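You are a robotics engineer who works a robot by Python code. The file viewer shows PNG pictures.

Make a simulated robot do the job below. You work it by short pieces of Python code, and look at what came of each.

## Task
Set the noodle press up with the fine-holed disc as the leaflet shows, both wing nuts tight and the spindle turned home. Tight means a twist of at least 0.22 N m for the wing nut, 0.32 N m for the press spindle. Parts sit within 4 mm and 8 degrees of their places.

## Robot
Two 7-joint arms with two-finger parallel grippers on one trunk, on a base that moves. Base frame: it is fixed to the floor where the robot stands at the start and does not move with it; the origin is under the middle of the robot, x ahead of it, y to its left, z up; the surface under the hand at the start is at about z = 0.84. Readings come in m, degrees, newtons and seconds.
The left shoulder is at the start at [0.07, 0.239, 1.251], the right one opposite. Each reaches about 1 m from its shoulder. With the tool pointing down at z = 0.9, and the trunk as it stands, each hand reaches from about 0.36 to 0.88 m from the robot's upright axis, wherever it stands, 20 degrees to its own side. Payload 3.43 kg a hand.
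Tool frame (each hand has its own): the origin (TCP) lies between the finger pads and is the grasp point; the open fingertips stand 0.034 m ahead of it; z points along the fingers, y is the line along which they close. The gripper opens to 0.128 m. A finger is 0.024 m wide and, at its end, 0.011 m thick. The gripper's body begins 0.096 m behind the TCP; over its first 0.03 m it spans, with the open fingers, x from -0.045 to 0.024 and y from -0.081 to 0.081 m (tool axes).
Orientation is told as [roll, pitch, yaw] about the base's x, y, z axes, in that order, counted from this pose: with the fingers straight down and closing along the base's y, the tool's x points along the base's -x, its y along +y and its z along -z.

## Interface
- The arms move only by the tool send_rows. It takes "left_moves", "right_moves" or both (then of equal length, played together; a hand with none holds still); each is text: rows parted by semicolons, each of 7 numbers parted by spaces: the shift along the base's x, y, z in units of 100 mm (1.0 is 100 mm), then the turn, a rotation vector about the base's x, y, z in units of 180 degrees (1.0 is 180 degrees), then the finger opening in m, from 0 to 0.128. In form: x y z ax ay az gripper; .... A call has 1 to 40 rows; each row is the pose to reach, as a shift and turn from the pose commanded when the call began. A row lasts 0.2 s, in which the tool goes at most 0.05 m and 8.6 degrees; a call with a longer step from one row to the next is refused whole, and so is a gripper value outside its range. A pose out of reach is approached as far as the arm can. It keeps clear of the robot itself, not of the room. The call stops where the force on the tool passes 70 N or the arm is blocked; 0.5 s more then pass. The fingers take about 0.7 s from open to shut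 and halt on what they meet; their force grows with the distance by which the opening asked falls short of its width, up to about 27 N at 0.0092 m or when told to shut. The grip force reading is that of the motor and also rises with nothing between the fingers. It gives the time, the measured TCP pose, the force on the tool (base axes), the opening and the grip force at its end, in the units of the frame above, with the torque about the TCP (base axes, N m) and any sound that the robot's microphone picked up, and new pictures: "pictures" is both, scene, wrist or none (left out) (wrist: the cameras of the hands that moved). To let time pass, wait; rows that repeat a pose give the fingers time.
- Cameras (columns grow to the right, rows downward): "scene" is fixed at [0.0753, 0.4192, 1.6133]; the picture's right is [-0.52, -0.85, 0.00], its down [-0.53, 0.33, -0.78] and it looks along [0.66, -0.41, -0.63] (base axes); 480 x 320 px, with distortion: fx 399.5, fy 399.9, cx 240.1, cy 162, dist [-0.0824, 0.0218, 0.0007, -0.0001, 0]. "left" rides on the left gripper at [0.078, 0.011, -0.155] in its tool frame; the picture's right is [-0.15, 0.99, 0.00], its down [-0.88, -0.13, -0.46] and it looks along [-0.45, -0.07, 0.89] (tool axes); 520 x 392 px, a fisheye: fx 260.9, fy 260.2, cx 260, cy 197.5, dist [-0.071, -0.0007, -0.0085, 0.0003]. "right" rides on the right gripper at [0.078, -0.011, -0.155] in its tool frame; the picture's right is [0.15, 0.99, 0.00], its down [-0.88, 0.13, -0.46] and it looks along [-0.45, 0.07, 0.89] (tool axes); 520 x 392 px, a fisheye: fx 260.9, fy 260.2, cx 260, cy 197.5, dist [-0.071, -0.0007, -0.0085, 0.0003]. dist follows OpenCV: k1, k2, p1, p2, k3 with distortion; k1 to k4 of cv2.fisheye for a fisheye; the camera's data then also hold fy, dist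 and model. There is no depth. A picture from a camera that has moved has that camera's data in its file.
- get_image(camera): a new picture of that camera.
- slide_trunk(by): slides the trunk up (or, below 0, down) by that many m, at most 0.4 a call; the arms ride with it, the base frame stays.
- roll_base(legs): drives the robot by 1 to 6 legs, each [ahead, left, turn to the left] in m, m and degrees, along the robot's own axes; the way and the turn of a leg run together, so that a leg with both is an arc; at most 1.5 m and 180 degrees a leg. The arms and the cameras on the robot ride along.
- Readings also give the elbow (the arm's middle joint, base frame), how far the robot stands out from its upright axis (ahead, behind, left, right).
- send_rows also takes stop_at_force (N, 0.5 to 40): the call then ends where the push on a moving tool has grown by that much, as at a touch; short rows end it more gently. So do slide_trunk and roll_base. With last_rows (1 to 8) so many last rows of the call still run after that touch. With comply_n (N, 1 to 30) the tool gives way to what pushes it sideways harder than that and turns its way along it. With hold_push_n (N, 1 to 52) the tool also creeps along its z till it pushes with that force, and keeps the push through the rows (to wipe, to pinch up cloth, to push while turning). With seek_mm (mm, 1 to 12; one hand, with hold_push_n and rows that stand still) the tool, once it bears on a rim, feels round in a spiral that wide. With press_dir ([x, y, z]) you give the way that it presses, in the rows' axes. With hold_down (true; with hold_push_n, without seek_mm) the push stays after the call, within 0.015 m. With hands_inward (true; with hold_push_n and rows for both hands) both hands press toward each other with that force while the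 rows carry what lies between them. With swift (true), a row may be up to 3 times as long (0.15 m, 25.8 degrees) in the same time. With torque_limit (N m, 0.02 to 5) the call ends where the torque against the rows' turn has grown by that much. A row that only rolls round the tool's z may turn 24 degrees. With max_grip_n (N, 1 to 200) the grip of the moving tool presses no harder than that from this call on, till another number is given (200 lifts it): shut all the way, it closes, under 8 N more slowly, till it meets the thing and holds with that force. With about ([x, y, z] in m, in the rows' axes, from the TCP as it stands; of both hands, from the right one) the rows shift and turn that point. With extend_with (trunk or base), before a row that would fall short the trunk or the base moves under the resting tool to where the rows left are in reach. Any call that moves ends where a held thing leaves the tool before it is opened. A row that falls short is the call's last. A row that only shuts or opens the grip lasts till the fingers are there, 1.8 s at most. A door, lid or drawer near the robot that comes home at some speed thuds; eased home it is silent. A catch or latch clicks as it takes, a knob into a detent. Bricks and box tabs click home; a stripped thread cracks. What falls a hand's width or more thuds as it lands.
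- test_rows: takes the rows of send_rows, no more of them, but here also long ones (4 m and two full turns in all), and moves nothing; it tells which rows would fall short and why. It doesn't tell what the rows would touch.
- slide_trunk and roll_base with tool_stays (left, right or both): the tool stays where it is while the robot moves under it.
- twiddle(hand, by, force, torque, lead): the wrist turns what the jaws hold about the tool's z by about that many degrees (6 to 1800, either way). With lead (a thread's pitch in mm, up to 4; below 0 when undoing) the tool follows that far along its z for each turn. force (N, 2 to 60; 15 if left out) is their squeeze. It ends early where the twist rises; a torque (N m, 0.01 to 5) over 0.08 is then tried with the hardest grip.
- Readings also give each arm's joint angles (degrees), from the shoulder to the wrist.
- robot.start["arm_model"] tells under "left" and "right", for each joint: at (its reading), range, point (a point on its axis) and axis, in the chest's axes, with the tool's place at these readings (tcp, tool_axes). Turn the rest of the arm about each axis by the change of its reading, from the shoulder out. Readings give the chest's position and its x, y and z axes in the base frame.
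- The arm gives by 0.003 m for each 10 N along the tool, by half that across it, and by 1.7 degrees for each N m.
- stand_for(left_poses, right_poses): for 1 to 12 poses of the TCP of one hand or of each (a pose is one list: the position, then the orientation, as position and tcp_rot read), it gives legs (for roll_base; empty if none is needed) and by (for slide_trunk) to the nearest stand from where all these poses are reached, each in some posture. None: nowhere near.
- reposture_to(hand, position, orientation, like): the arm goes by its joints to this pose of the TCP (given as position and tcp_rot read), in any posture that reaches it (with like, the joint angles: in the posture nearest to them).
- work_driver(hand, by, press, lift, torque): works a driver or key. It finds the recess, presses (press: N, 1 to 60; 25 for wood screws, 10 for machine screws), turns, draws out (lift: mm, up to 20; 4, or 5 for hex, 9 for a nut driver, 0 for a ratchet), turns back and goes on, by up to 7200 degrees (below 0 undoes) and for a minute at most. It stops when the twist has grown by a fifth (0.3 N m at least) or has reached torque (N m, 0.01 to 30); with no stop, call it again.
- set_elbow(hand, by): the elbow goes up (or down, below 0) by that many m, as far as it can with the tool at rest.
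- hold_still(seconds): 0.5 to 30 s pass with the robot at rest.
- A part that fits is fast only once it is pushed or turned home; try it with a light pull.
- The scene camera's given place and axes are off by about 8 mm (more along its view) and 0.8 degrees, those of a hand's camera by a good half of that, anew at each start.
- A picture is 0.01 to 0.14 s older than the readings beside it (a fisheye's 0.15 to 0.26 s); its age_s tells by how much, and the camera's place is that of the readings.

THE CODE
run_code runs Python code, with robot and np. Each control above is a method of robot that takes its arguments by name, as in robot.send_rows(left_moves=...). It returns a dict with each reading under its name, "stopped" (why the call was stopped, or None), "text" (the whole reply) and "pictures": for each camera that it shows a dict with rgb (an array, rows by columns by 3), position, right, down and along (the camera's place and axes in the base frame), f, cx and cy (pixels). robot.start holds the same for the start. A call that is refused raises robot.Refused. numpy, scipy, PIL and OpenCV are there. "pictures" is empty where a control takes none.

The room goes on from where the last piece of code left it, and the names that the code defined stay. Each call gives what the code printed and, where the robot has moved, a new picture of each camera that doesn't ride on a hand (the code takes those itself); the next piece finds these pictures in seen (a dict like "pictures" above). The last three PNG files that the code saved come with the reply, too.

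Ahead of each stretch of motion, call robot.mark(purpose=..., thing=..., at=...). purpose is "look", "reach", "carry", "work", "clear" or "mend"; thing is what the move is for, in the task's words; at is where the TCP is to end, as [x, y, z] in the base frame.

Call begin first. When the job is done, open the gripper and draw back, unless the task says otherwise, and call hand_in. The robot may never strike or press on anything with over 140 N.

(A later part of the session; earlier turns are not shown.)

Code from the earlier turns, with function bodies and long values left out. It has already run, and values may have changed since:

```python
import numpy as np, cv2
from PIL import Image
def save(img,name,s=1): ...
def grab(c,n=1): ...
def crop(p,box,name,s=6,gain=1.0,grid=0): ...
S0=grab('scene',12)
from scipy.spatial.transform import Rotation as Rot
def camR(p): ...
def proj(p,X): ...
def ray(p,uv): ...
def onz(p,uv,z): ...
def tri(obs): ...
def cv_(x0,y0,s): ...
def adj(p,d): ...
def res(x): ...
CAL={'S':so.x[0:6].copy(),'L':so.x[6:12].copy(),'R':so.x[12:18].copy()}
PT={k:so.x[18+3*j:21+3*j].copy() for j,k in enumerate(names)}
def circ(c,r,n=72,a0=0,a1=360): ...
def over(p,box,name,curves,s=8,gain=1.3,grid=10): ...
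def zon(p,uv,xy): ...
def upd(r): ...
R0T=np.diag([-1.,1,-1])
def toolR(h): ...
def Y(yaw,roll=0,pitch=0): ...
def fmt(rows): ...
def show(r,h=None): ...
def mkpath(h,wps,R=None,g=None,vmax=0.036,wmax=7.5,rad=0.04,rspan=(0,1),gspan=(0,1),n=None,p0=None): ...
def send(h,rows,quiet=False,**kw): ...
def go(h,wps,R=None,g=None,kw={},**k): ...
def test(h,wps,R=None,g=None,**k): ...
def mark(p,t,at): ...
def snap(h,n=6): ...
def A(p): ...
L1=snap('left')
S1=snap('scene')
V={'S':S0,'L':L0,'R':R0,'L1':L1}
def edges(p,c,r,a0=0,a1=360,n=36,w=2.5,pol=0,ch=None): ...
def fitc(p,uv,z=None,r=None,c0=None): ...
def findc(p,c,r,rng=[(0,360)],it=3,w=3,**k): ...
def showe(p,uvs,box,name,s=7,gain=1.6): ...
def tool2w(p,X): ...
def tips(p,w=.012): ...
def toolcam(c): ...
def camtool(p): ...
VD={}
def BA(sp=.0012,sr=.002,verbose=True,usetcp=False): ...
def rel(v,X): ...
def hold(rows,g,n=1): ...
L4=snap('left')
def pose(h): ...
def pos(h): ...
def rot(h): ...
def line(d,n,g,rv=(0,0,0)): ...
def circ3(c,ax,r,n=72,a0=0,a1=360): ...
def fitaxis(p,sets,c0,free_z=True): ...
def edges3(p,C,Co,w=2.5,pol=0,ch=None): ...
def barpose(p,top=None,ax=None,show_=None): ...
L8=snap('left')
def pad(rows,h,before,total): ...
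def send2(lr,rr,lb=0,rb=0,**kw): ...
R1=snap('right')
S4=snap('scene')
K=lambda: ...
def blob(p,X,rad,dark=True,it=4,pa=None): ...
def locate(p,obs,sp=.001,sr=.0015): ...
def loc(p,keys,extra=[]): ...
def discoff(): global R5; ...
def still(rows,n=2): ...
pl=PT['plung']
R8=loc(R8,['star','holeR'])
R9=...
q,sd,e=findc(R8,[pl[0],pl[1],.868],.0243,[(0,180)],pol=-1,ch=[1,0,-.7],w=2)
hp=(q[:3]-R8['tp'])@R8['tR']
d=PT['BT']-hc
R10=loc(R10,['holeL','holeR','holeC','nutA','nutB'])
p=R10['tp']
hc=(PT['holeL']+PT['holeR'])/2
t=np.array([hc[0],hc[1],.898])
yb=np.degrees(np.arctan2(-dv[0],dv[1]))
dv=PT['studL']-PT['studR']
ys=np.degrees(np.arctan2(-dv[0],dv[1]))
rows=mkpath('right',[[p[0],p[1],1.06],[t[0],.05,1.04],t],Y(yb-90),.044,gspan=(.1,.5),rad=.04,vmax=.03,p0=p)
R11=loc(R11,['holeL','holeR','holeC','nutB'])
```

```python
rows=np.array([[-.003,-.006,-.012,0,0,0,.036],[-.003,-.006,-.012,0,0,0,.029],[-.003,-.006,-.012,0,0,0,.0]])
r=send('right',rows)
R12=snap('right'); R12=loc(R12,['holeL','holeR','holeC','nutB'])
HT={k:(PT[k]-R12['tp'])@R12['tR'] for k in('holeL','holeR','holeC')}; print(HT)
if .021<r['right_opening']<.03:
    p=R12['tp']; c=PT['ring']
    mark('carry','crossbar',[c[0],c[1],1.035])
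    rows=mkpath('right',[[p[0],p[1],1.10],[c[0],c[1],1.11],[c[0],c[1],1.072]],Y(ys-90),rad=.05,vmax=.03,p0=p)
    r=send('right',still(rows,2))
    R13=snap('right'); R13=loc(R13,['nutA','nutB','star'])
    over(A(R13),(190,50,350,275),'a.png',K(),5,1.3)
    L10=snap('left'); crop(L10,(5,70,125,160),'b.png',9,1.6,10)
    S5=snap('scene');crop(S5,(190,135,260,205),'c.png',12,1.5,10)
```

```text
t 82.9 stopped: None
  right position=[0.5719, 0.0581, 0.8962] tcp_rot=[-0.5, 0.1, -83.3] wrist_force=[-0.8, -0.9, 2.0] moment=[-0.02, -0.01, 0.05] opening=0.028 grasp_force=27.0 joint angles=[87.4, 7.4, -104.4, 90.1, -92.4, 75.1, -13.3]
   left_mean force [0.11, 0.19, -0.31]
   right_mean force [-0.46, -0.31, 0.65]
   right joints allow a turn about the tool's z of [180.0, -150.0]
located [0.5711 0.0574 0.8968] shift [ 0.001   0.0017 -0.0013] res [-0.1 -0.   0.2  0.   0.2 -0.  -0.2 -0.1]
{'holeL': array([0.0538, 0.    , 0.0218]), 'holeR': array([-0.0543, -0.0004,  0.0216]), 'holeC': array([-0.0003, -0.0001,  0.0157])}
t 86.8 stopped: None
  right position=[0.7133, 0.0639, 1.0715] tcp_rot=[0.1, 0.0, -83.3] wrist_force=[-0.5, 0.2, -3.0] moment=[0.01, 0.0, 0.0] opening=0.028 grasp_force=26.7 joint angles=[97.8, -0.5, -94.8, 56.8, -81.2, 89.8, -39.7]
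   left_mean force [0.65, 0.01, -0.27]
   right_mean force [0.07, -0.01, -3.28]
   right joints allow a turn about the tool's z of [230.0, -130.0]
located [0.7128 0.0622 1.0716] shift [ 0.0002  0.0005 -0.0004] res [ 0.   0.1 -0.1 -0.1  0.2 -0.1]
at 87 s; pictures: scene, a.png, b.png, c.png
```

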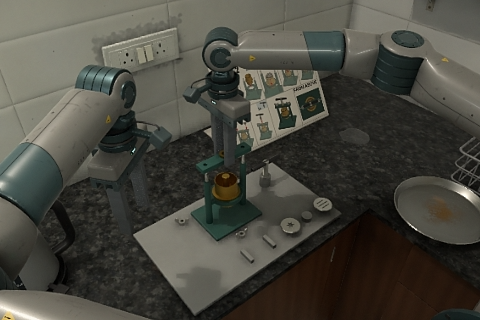

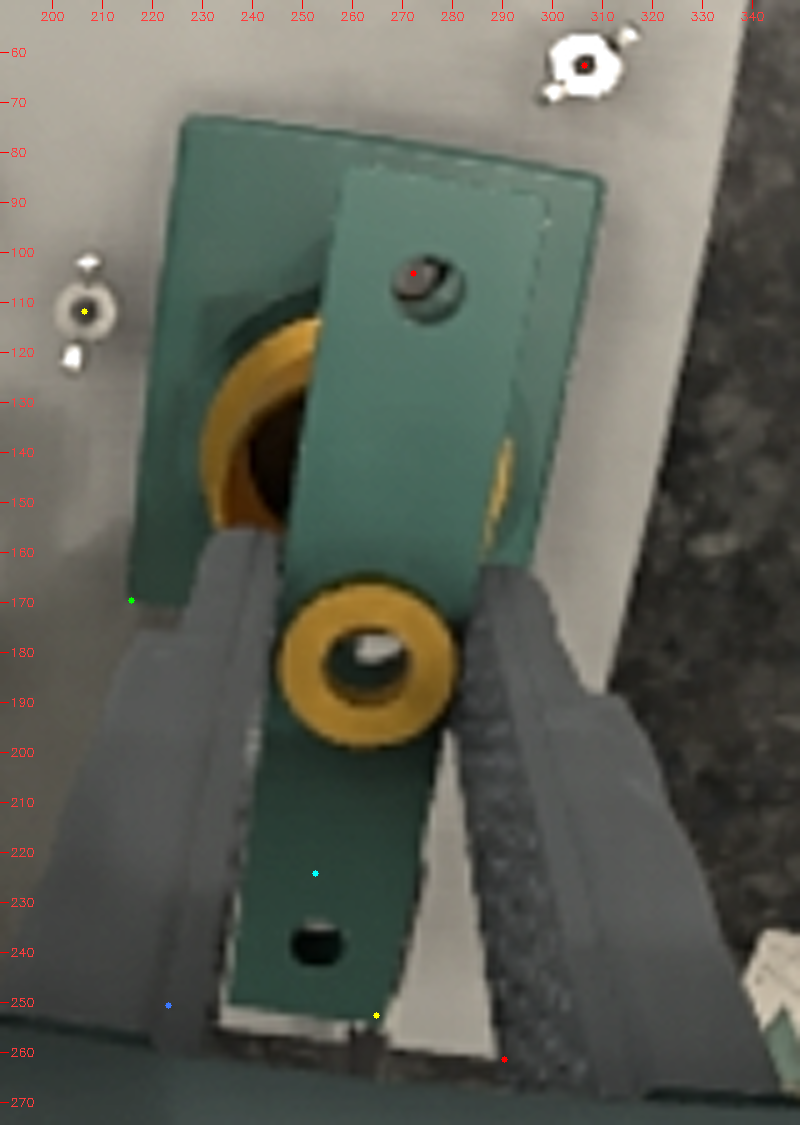

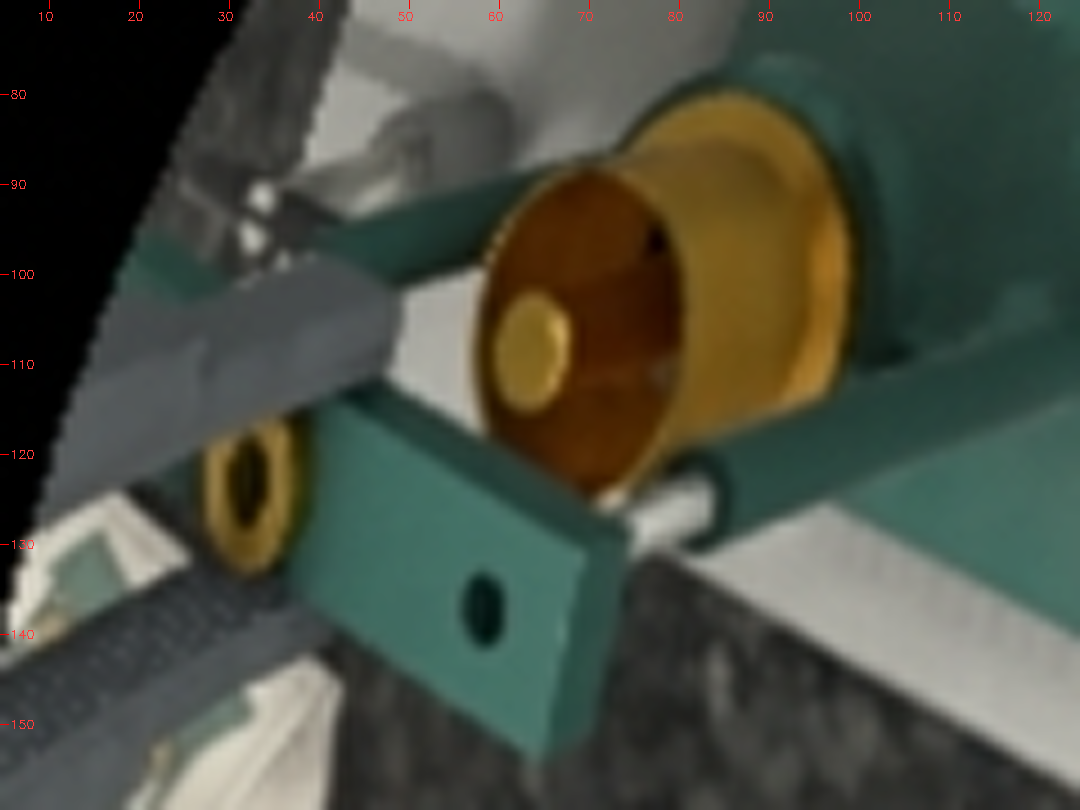

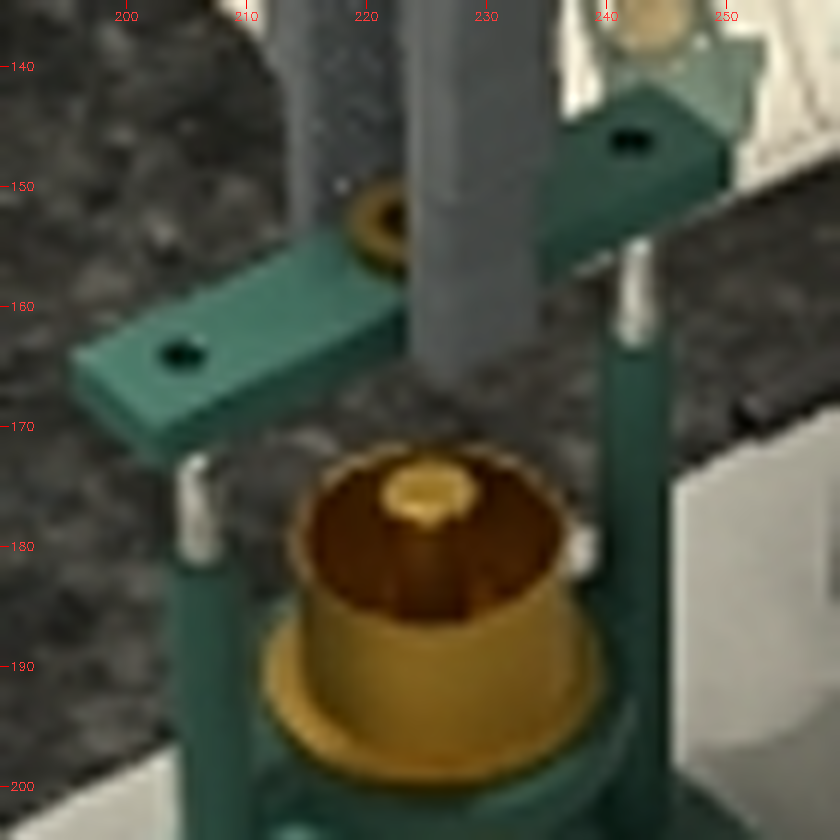

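```python
def baroff(p):
    q,sd,e=findc(p,p['tp']+p['tR']@HT['holeC'],.012,pol=-1,ch=[1,0,-1],w=2); print('boss',(q[:3]-p['tp'])@p['tR'],q[3],sd)
    a=p['tp']+p['tR']@(HT['holeL']+[0,0,.012])-PT['studL']; b=p['tp']+p['tR']@(HT['holeR']+[0,0,.012])-PT['studR']; print('L',a,'R',b); return a,b
baroff(R12); a,b=baroff(R13)
d=-(a+b)/2; dy=np.degrees((a-b)[0]/.108)
rows=line([0,0,-.0075],2,0.0); rows[:,0]=d[0]*10; rows[:,1]=d[1]*10; rows[:,5]=dy/180
# level the bar: it was gripped with the hand rolled
lv=(Y(ys-90,*Rot.from_matrix(R12['tR']@R0T).as_euler('xyz',degrees=True)[:2])*Rot.from_matrix(R13['tR']@R0T).inv()).as_rotvec(degrees=True); print(d,dy,lv)
rows[:,3]=lv[0]/180; rows[:,4]=lv[1]/180
rows[:,0]+=np.radians(lv[1])*.034*10; rows[:,1]-=np.radians(lv[0])*.034*10
r=send('right',still(rows,3))
R14=snap('right'); R14=loc(R14,['nutA','nutB','star']); a,b=baroff(R14)
over(A(R14),(250,85,300,130),'a.png',[[PT['studL']],circ(PT['studL'],.0033,24),circ(R14['tp']+R14['tR']@HT['holeL'],.0048,24)],16,1.5)
L10=snap('left'); crop(L10,(5,70,125,160),'b.png',9,1.6,10);
```

```text
boss [-0.0003 -0.0003  0.0157] 0.012673221032097016 9.330036608152453e-05
L [-0.1411 -0.0043 -0.1643] R [-0.1413 -0.0043 -0.1643]
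boss [-0.0003 -0.0002  0.0157] 0.012674212250723545 0.00010798736706395374
L [0.001  0.0005 0.0103] R [0.0008 0.0005 0.0106]
[-0.0009 -0.0005 -0.0105] 0.11056854427712748 [ 0.068   0.711  -0.1267]
t 88.1 stopped: None
  right position=[0.712, 0.0623, 1.0648] tcp_rot=[-0.2, 0.2, -83.4] wrist_force=[-0.2, 0.2, -2.9] moment=[-0.01, 0.0, 0.0] opening=0.028 grasp_force=26.6 joint angles=[97.2, -0.1, -94.9, 57.1, -81.1, 89.5, -39.7]
   left_mean force [0.23, -0.03, -0.18]
   right_mean force [-0.27, 0.05, -2.75]
   right joints allow a turn about the tool's z of [220.0, -130.0]
located [0.7112 0.0604 1.0645] shift [ 0.0003  0.0002 -0.0006] res [-0.2  0.2  0.1 -0.3  0.1  0.1]
boss [-0.0003 -0.0002  0.0157] 0.012655884184555979 8.66518090657313e-05
L [-0.0009 -0.0012  0.0035] R [-0.0011 -0.0012  0.0032]
at 88 s; pictures: scene, a.png, b.png
```

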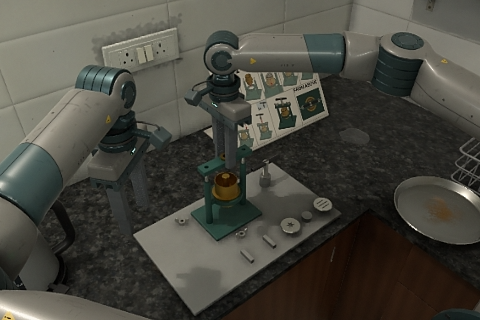

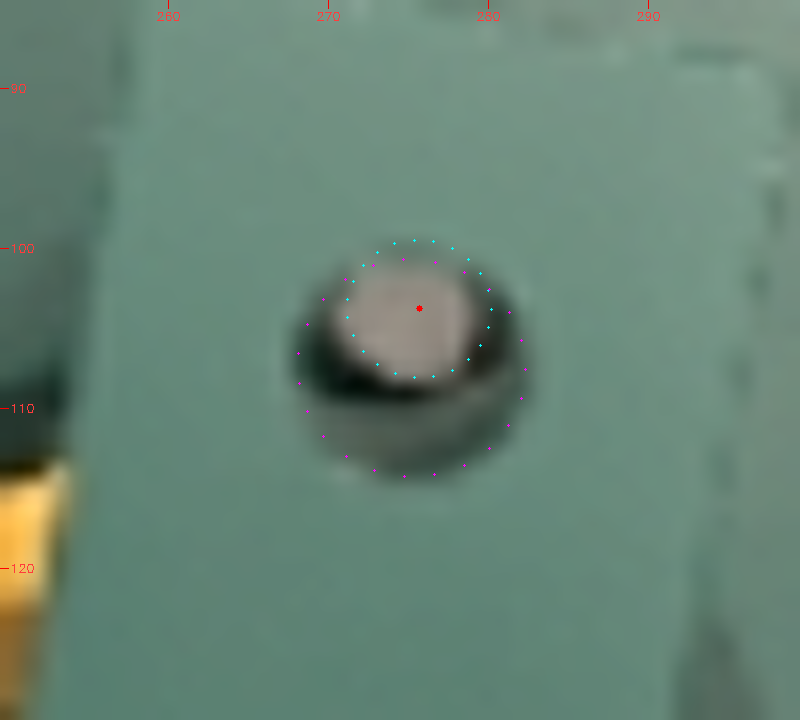

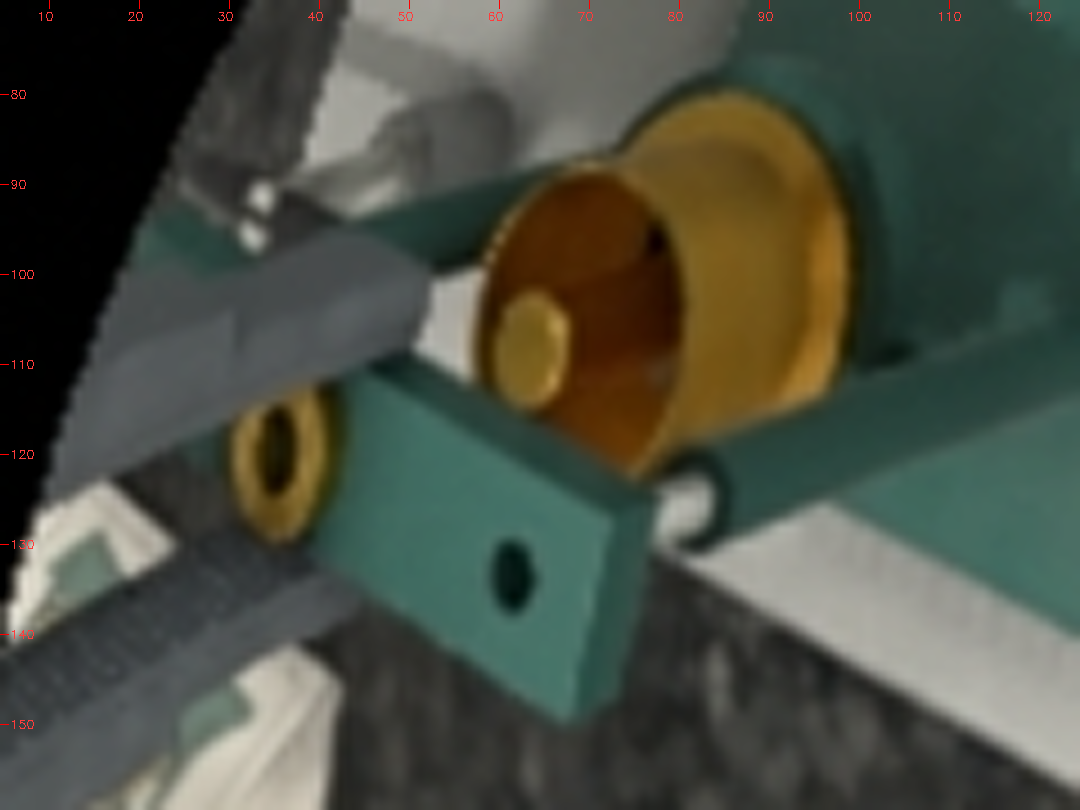

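```python
rows=line([0,0,-.007],3,0.0); rows=np.vstack([np.zeros(7),rows]); rows[:,0]=.003; rows[:,1]=.007
r=send('right',still(rows,2),stop_at_force=4)
R14=snap('right'); R14=loc(R14,['nutA','nutB','star']); u=blob(R14,PT['studL'],.004,dark=False); print(u,proj(A(R14),PT['studL']))
a,b=baroff(R14)
over(A(R14),(250,85,300,130),'a.png',[[PT['studL']],circ(PT['studL'],.0033,24),circ(R14['tp']+R14['tR']@HT['holeL'],.0048,24)],16,1.5);
```

```text
t 89.5 stopped: None
  right position=[0.7125, 0.0602, 1.057] tcp_rot=[-0.5, 0.2, -83.2] wrist_force=[-0.4, 1.3, -3.0] moment=[0.03, -0.01, 0.0] opening=0.028 grasp_force=27.1 joint angles=[96.6, -0.2, -95.1, 56.9, -81.4, 89.2, -40.0]
   left_mean force [-0.44, 0.31, 0.72]
   right_mean force [-0.78, 1.41, -2.86]
   right joints allow a turn about the tool's z of [230.0, -130.0]
located [0.7121 0.0606 1.0564] shift [-0.0005  0.0005 -0.0001] res [ 0.1  0.2 -0.  -0.1 -0.2 -0.2]
[274.5577 104.8978] [[275.1703 104.9566]]
boss [-0.0003 -0.0002  0.0157] 0.012667986242776699 8.554695943159655e-05
L [-0.0001 -0.001  -0.0046] R [-0.0003 -0.001  -0.0048]
at 90 s; pictures: scene, a.png
```

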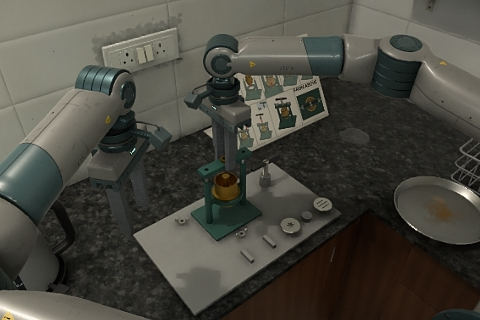

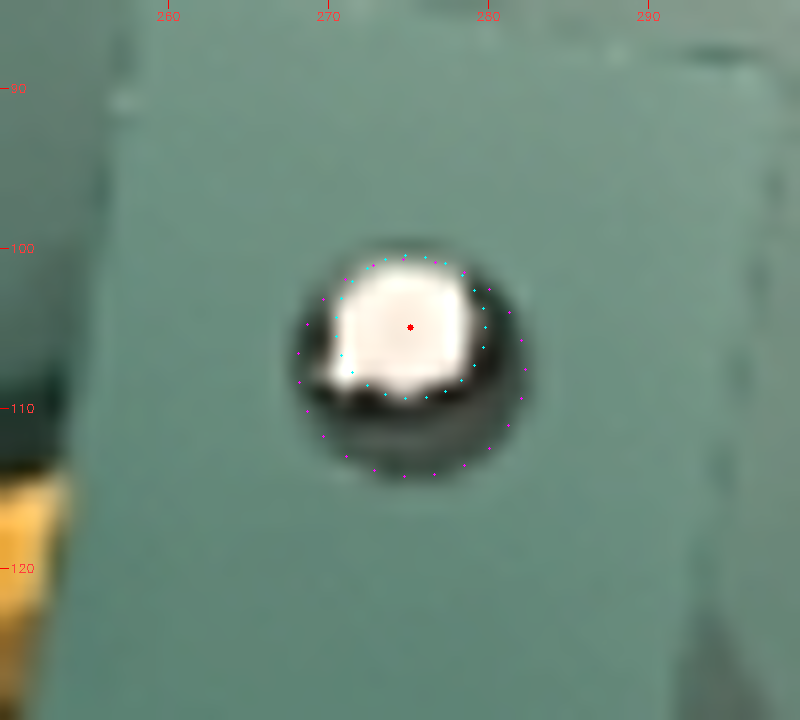

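```python
rows=line([0,0,-.031],8,0.0); rows=np.vstack([np.zeros(7),rows]); rows[:,0]=-.002; rows[:,1]=.008
r=send('right',rows,stop_at_force=8)
R14=snap('right'); R14=loc(R14,['nutA','nutB','star'])
a,b=baroff(R14)
over(A(R14),(190,50,350,275),'a.png',K(),4,1.3)
L10=snap('left'); crop(L10,(5,70,125,160),'b.png',9,1.6,10)
S5=snap('scene');crop(S5,(190,135,260,205),'c.png',12,1.5,10);
```

```text
t 92.0 stopped: stopped in row 9 (right hand): the force on the tool changed by as much as was asked; the commanded pose now lies on the row's line, as far along as the tool got
  right position=[0.7126, 0.0612, 1.0356] tcp_rot=[-0.5, 0.2, -83.2] wrist_force=[-0.2, 0.5, -2.5] moment=[0.04, -0.02, -0.01] opening=0.028 grasp_force=27.3 joint angles=[94.9, -0.2, -95.8, 57.1, -82.4, 87.7, -39.8]
   right joints allow a turn about the tool's z of [210.0, -130.0]
   stopped in row 9 (right hand) the force on the tool changed by as much as was asked; the commanded pose now lies on the row's line, as far along as the tool got
located [0.712  0.0608 1.0344] shift [-0.0008  0.0006 -0.0005] res [-0.   0.1  0.1  0.1 -0.3 -0.4]
boss [-0.0003 -0.0001  0.0157] 0.0126489775124073 9.55357890885229e-05
L [-0.     -0.0009 -0.0267] R [-0.0004 -0.001  -0.0268]
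at 92 s; pictures: scene, a.png, b.png, c.png
```

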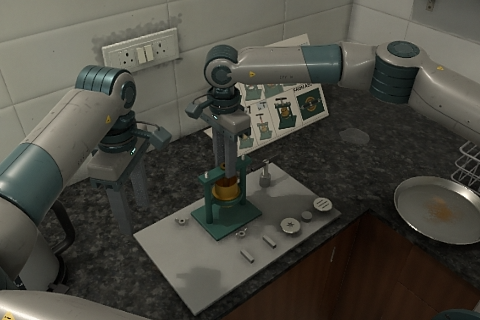

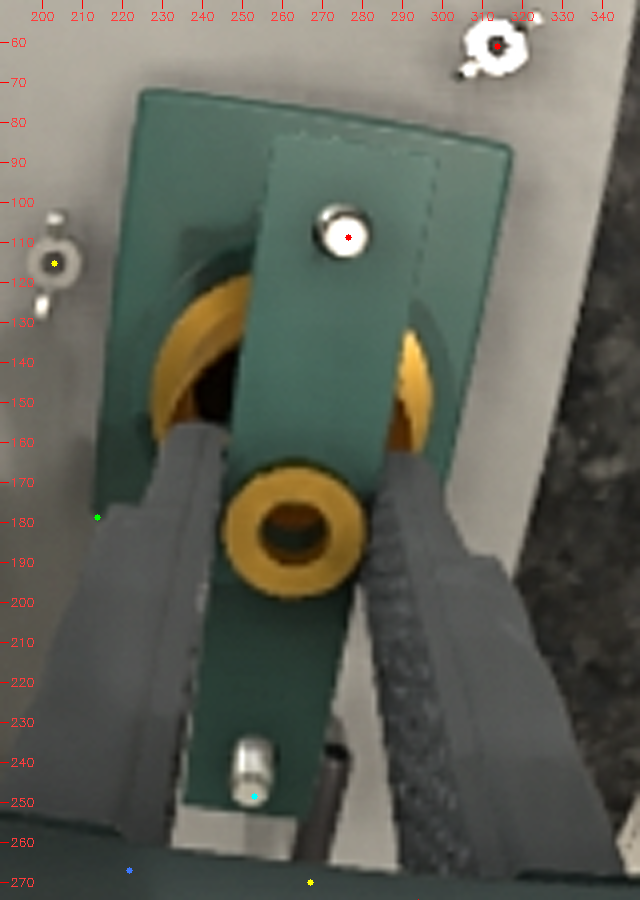

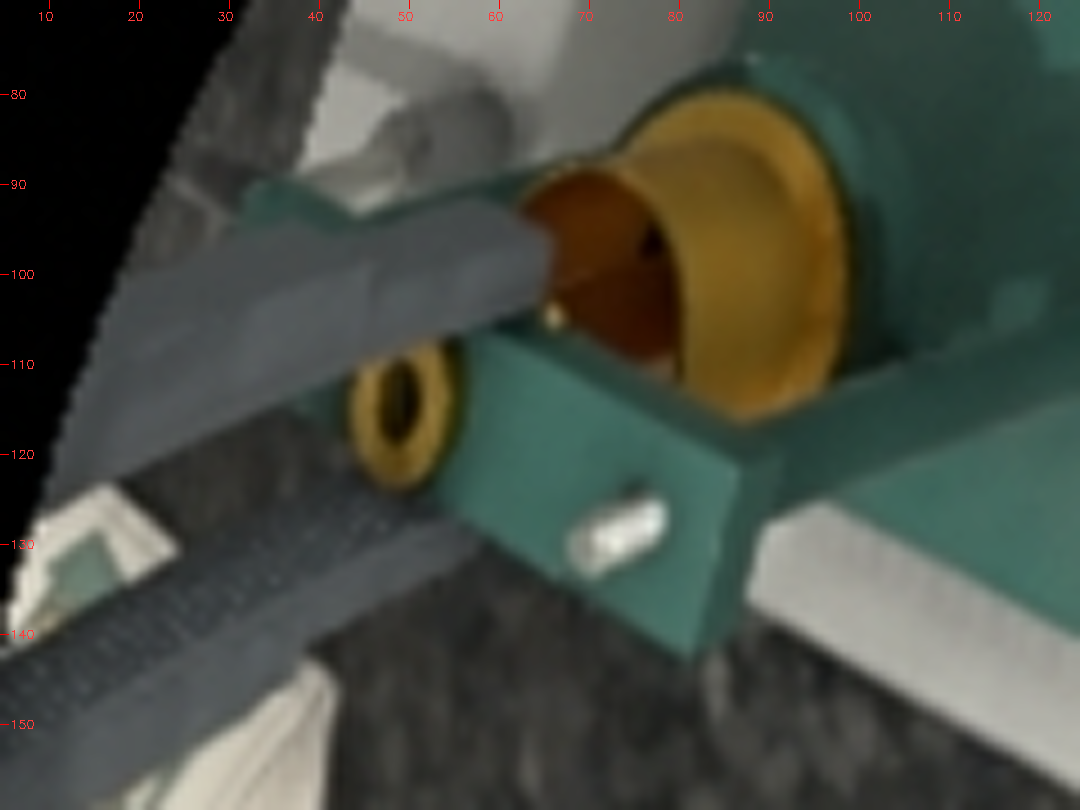

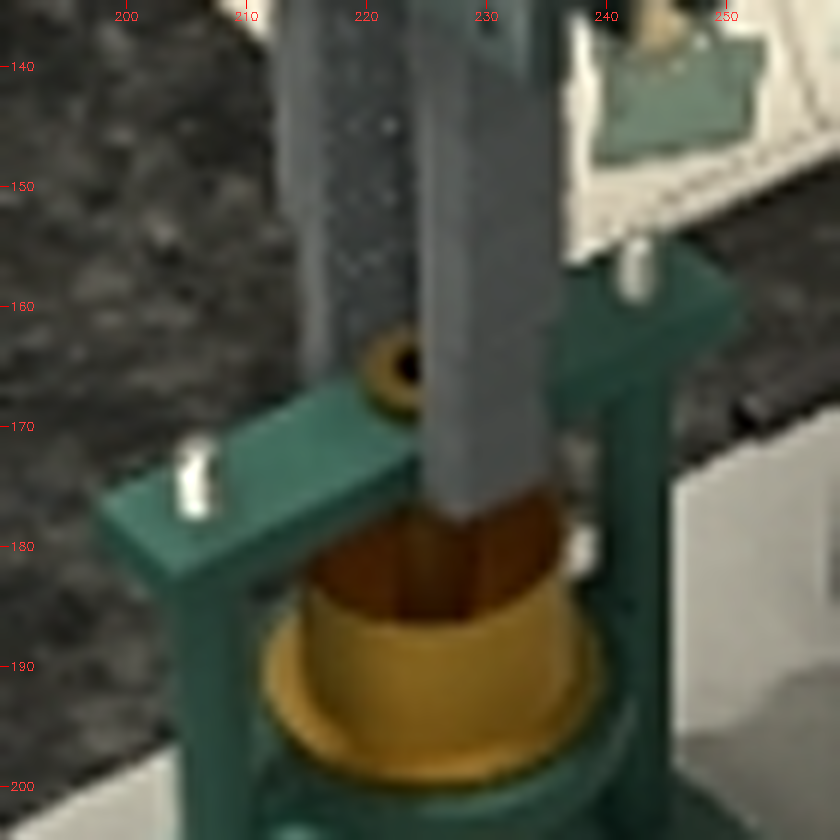

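```python
def AV(v): return adj(V[v],CAL[V[v]['cam']]+VD.get(v,0))
c2=cv_(120,0,6); a1=cv_(0,0,6); r11=cv_(170,50,5)
w1=tri([(A(R11),r11(869,591)),(AV('L2'),c2(206,316)),(AV('L1'),a1(1048,362))])
w2=tri([(A(R11),r11(819,746)),(AV('L2'),c2(92,236)),(AV('L1'),a1(948,290)),(AV('R1'),(354.5,17.7))])
print(w1,w2,(w1+w2)/2,PT['nutB'],np.linalg.norm(w1-w2),np.degrees(np.arctan2(*(w1-w2)[[1,0]])))
def tile(items,name,half=.026,size=400,gain=1.3):
    ims=[]
    for pa,X in items:
        u=proj(pa,X)[0]; h=half*pa['f']/np.linalg.norm(np.array(X)-pa['position']); s=size/(2*h)
        M=np.float32([[s,0,size/2-s*u[0]],[0,s,size/2-s*u[1]]])
        im=cv2.warpAffine(pa['rgb'],M,(size,size),flags=cv2.INTER_CUBIC).astype(float)
        lo,hi=np.percentile(im,[1,93]); ims.append(np.clip((im-lo)/(hi-lo)*230,0,255).astype(np.uint8))
    while len(ims)%3: ims.append(ims[0]*0)
    Image.fromarray(np.vstack([np.hstack(ims[i:i+3]) for i in range(0,len(ims),3)])).save(name)
up=np.array([0,0,.003])
tile([(A(R11),PT['nutB']+up),(AV('L2'),PT['nutB']+up),(A(L4),PT['nutB']+up),(AV('L2'),PT['nutA']+up),(A(L4),PT['nutA']+up),(A(R11),PT['nutA']+up),(A(S0),PT['nutA']+up),(A(S0),PT['nutB']+up),(A(L8),PT['nutA']+up)],'a.png')
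cp=AV('L1')['position']
box=np.vstack([tool2w(L1,[[x,y,z] for x in np.linspace(-.045,.024,8) for y in(-.081,.081) for z in(-.096,-.126)])])+camtool(L1)[0]-L1['tp']
over(A(S1),(140,135,240,225),'b.png',[[cp],[cp-[0,0,.01]],box],10,1.8);
cp=AV('R1')['position']
over(A(S4),(270,110,360,200),'c.png',[[cp],[cp-[0,0,.01]],tool2w(R1,[[x,y,z] for x in np.linspace(-.045,.024,8) for y in(-.081,.081) for z in(-.096,-.126)])],10,1.8);
```

```text
[0.6293 0.0814 0.8702] [0.632  0.0528 0.868 ] [0.6307 0.0671 0.8691] [0.6305 0.0663 0.8612] 0.02879789004459188 95.35346133444857
at 92 s; pictures: a.png, b.png, c.png
```

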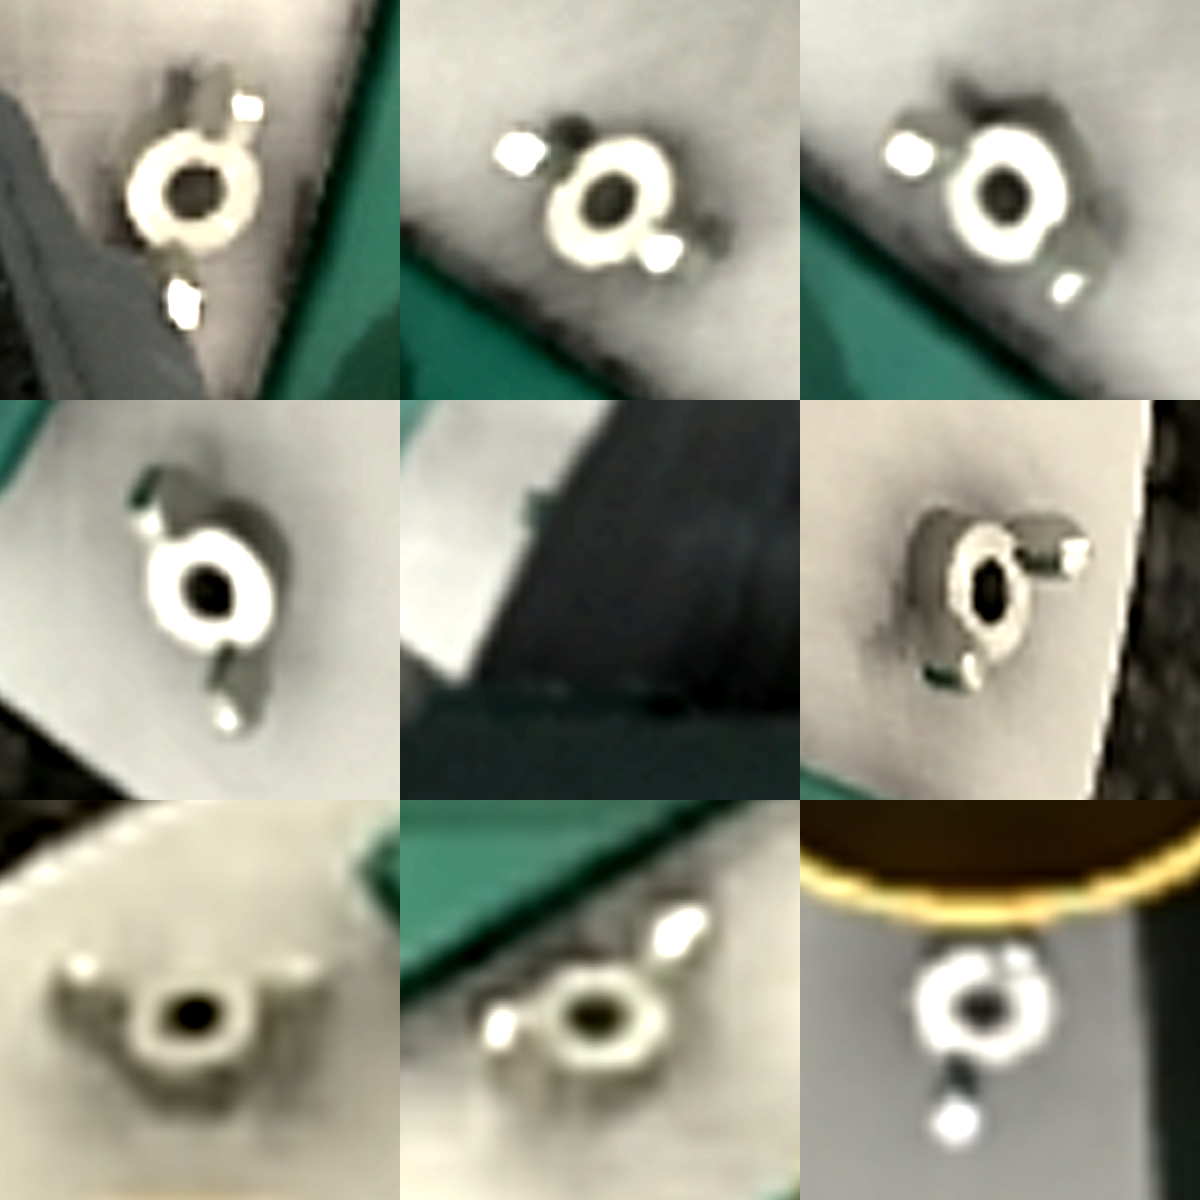

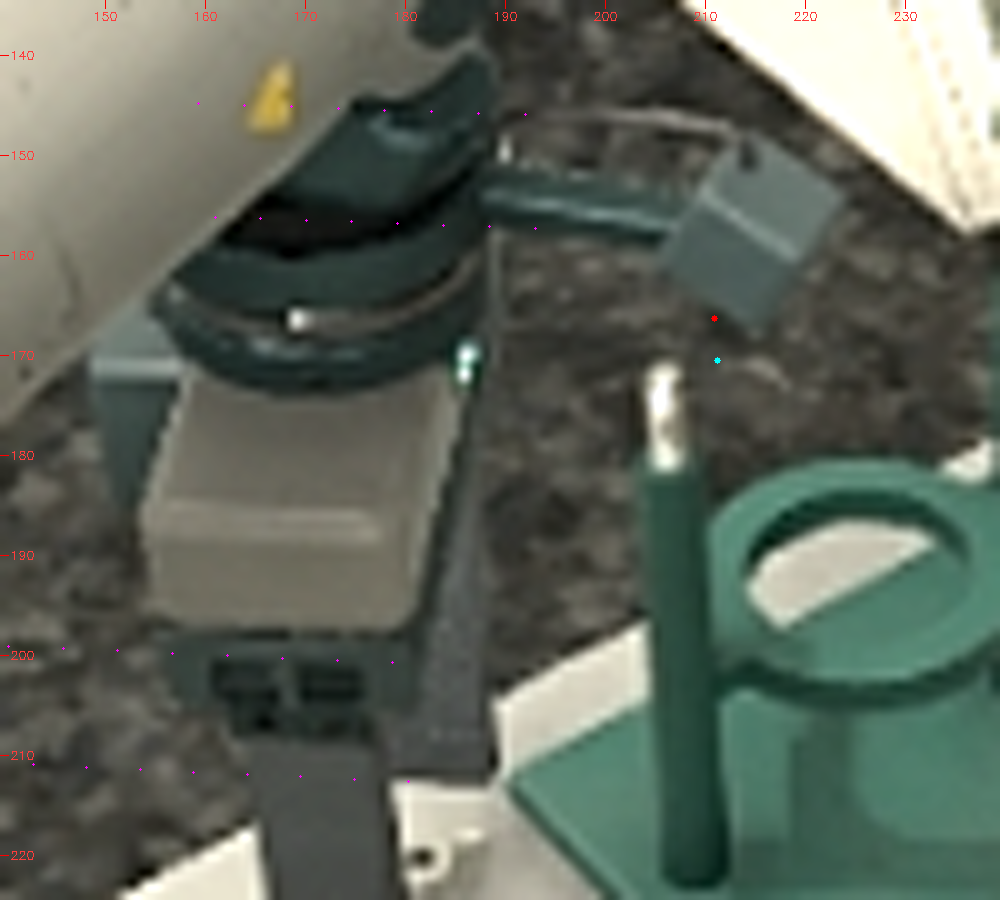

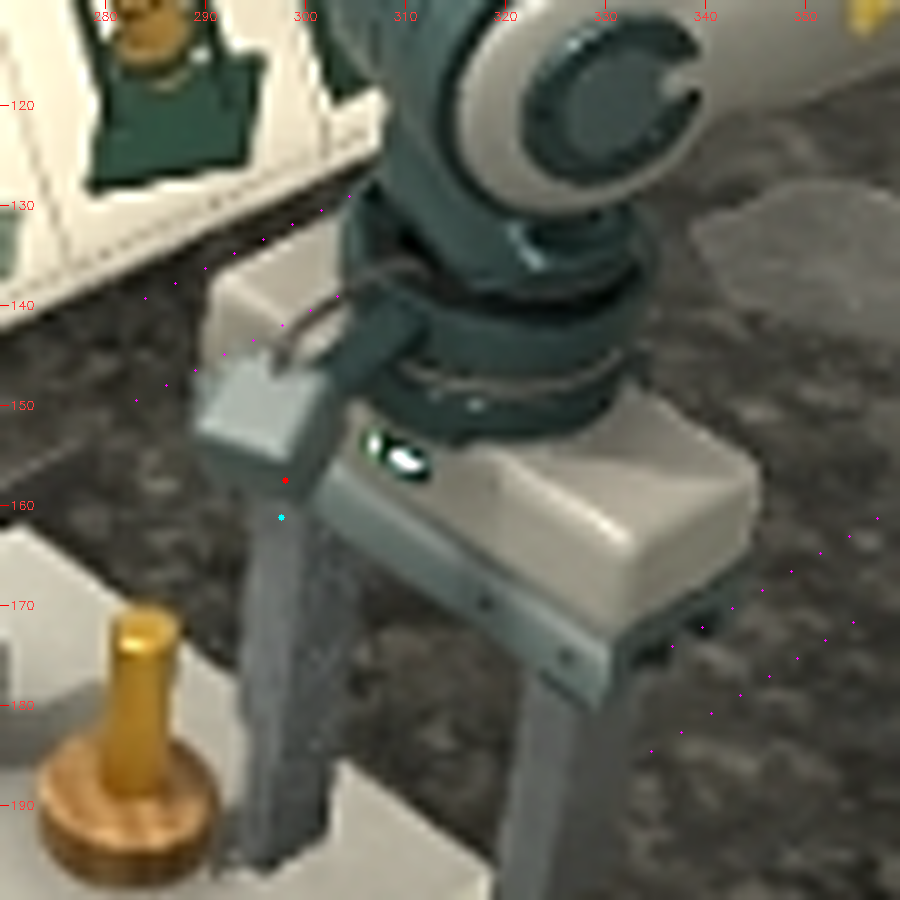

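```python
p=R14['tp']; nb=PT['nutB']; t=np.array([nb[0],nb[1],.891])
mark('clear','crossbar',[p[0],p[1],1.07])
r=send('right',line([0,0,0],1,.042),quiet=True)
mark('reach','wing nut',t)
rows=mkpath('right',[[p[0],p[1],1.085],[t[0]-.005,t[1],1.085],t+[0,0,.05],t],Y(5.4),.054,gspan=(0,.3),rspan=(.1,.72),rad=.03,vmax=.03,wmax=8.4,p0=p)
print(len(rows))
r=send('right',still(rows,1))
R15=snap('right'); R15=loc(R15,['nutB'])
print((nb-R15['tp'])@R15['tR'])
over(A(R15),(200,120,330,230),'a.png',K()+tips(R15),8,1.3);
save(np.clip(R15['rgb']*1.3,0,255).astype(np.uint8),'b.png',2)
L10=snap('left'); crop(L10,(90,20,170,95),'c.png',11,1.6,10);
```

```text
29
t 98.6 stopped: None
  right position=[0.6307, 0.0692, 0.8899] tcp_rot=[0.2, 0.3, 5.4] wrist_force=[0.0, 0.7, 0.1] moment=[0.0, -0.01, -0.04] opening=0.0538 grasp_force=0.0 joint angles=[83.0, 4.3, -98.5, 76.0, -94.6, 79.3, -112.9]
   right joints allow a turn about the tool's z of [290.0, -50.0]
located [0.6312 0.0677 0.8918] shift [-0.0007 -0.0003 -0.0003] res [-0.  -0.1]
[ 0.0007 -0.0015  0.0305]
at 99 s; pictures: scene, a.png, b.png, c.png
```

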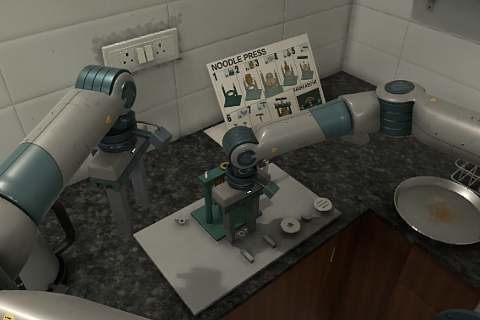

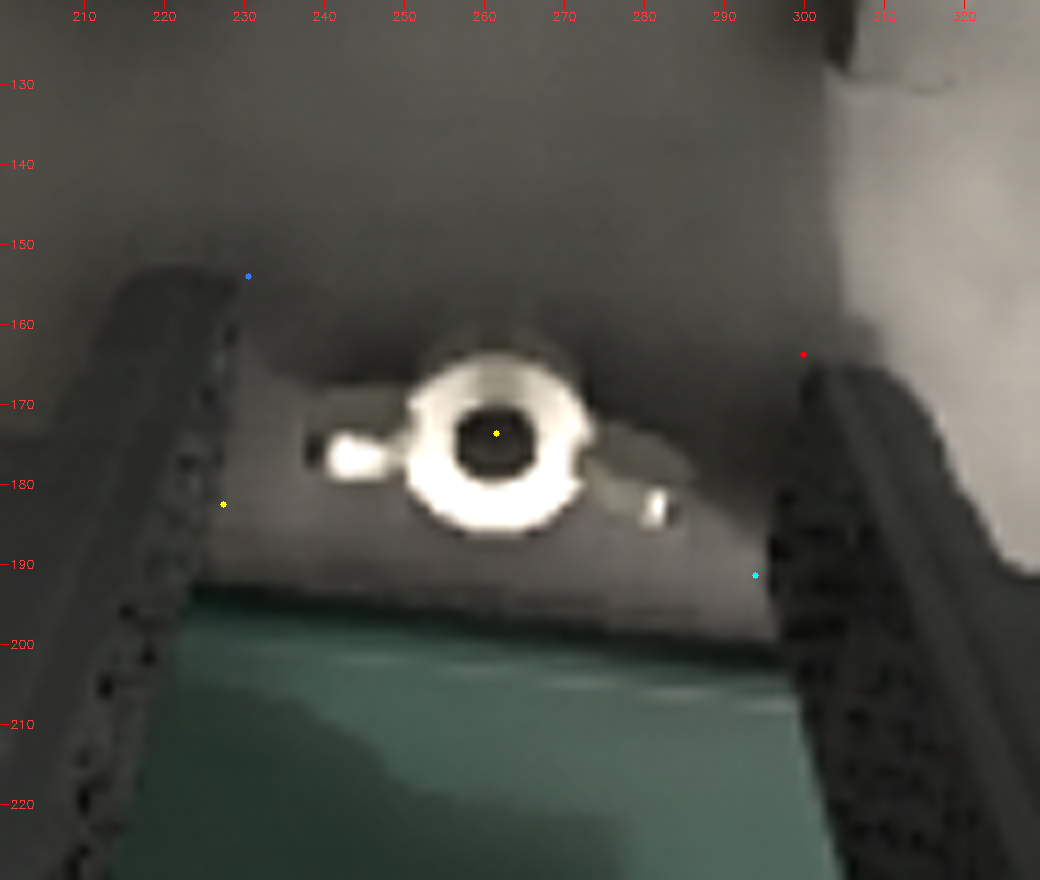

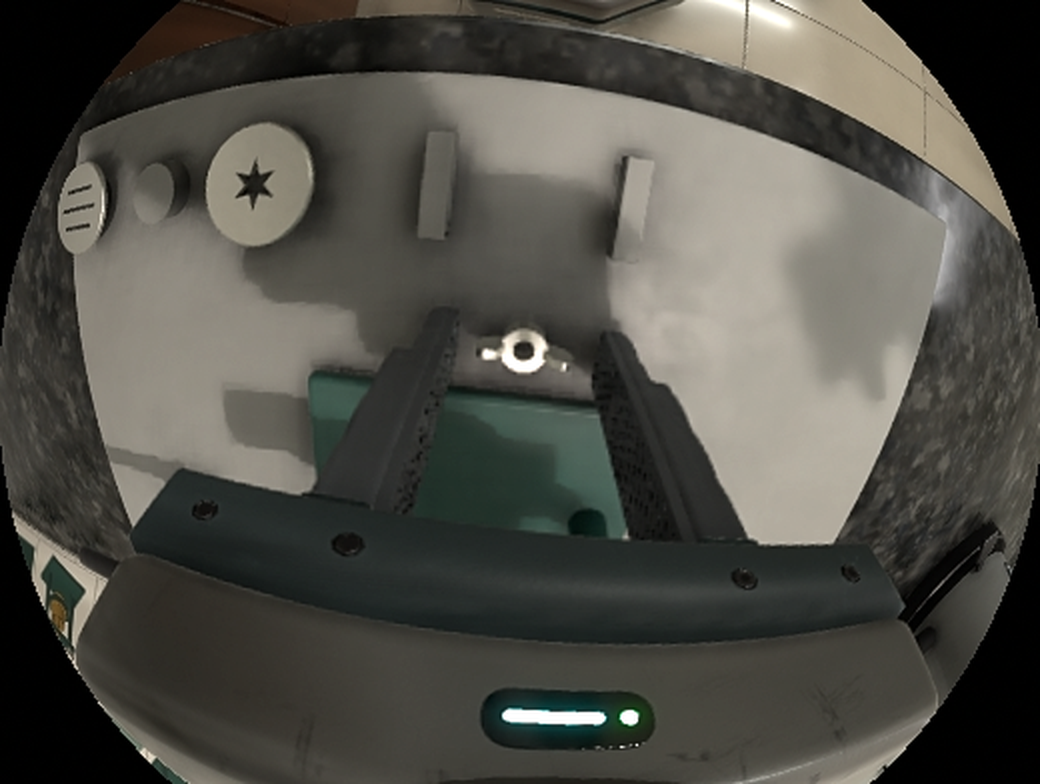

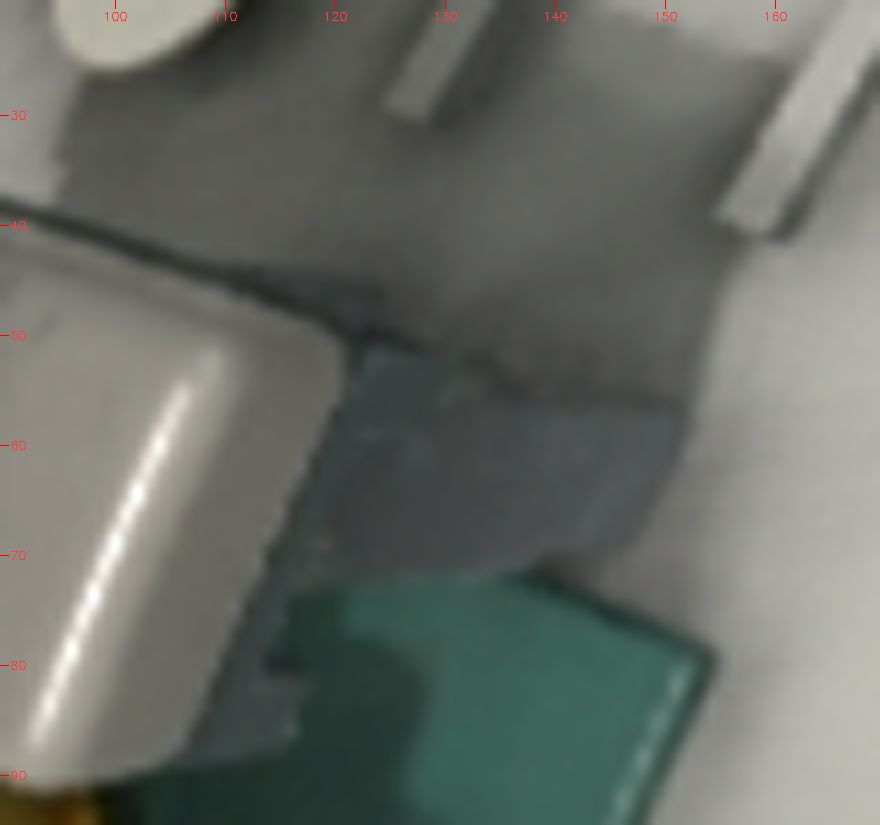

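```python
def nutin(p,z=.029,r=.0088):
    t,Rr=camtool(p); yaw=np.degrees(np.arctan2(-Rr[1,0],-Rr[0,0]))
    u=blob(p,t+Rr@[0,0,z],.0062); X=onz(A(p),u,(t+Rr@[0,0,z])[2])
    q,sd,e=findc(p,X,r,[(yaw-60,yaw+60),(yaw+120,yaw+240)],pol=-1,w=2)
    print('hole',(X-t)@Rr,'rim',(q[:3]-t)@Rr,round(q[3],4),round(sd,5)); return (q[:3]-t)@Rr
nutin(R15,.030)
rows=np.array([[0,-.012,-.01,0,0,0,.047],[0,-.012,-.01,0,0,0,.041],[0,-.012,-.01,0,0,0,.030]])
r=send('right',still(rows,1))
R16=snap('right'); R16=loc(R16,['star']); nutin(R16,R16['tp'][2]-.8612)
over(A(R16),(220,140,310,215),'a.png',tips(R16),10,1.3);
```

```text
hole [ 0.0011 -0.0015  0.03  ] rim [-0.0003 -0.0013  0.03  ] 0.009 0.00016
t 100.4 stopped: None
  right position=[0.6284, 0.0669, 0.8899] tcp_rot=[-0.2, 0.0, 5.5] wrist_force=[0.5, -0.5, 0.3] moment=[-0.01, -0.03, -0.01] opening=0.0368 grasp_force=16.4 joint angles=[83.0, 4.3, -98.8, 76.1, -95.0, 79.4, -112.6]
   left_mean force [0.3, 0.06, -0.13]
   right_mean force [-0.41, 0.09, 0.25]
   right joints allow a turn about the tool's z of [290.0, -50.0]
located [0.6298 0.0677 0.8898] shift [ 0.0002 -0.0004  0.0002] res [-0.  0.]
hole [0.0004 0.0003 0.0286] rim [-0.0013  0.0002  0.0286] 0.0091 0.00017
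at 100 s; pictures: scene, a.png
```

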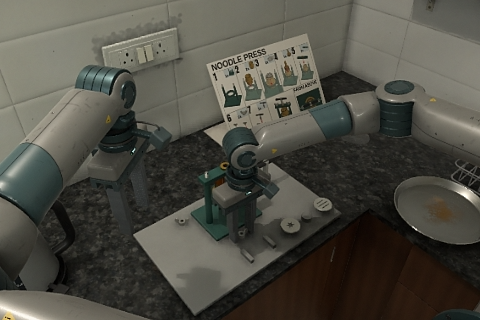

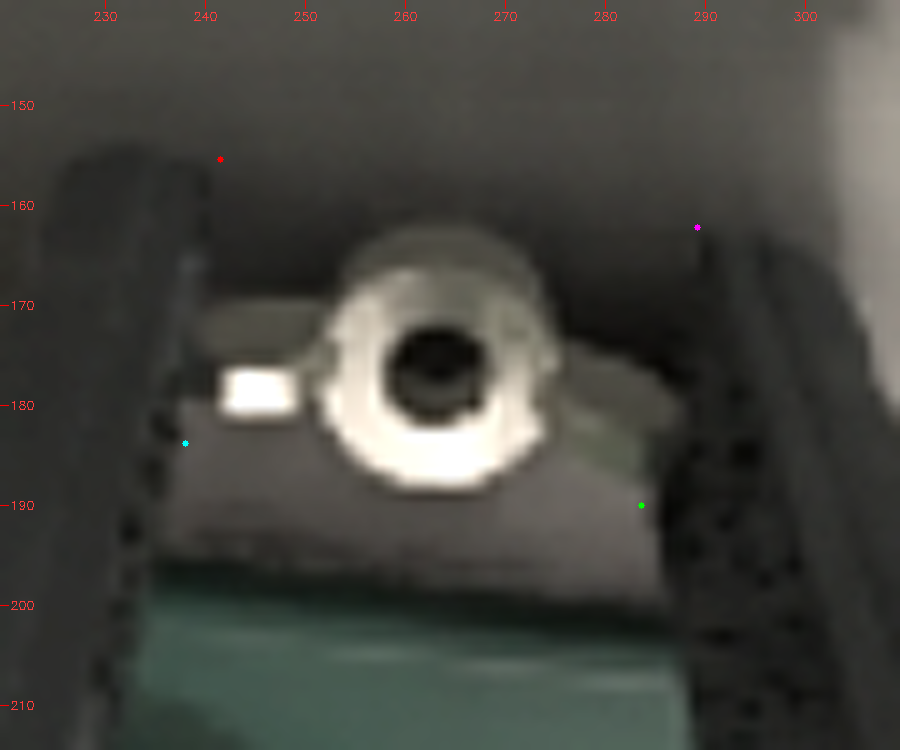

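```python
p=R16['tp']; s=PT['studR']; hn=np.array([-.0012,.0002,.0286])
t=s+[0,0,.0435]-Y(35).as_matrix()@R0T@[hn[0],hn[1],0]
mark('carry','wing nut',t-[0,0,.01])
rows=mkpath('right',[[p[0],p[1],1.10],[t[0],t[1],1.105],t],Y(35),.026,gspan=(0,.1),rspan=(.35,.9),rad=.04,vmax=.03,p0=p)
r=send('right',still(rows,3))
R17=snap('right')
ks=['studL','studR','nutA','star','slot','spin','matFR','matNR','matNL']
over(A(R17),(0,0,520,300),'a.png',K(),3,1.3,20)
L10=snap('left'); crop(L10,(5,70,125,160),'b.png',9,1.6,10)
over(A(R17),(220,130,310,215),'c.png',K(),10,1.3);
```

```text
t 104.3 stopped: None
  right position=[0.7156, 0.0054, 1.0714] tcp_rot=[0.2, 0.0, 35.0] wrist_force=[-1.0, 0.5, -0.4] moment=[-0.01, -0.01, 0.01] opening=0.0367 grasp_force=26.9 joint angles=[95.2, 6.9, -89.6, 63.1, -85.8, 93.0, -158.6]
   left_mean force [-0.04, -0.02, -0.13]
   right_mean force [0.33, 0.07, -0.52]
   right joints allow a turn about the tool's z of [330.0, -10.0]
at 104 s; pictures: scene, a.png, b.png, c.png
```

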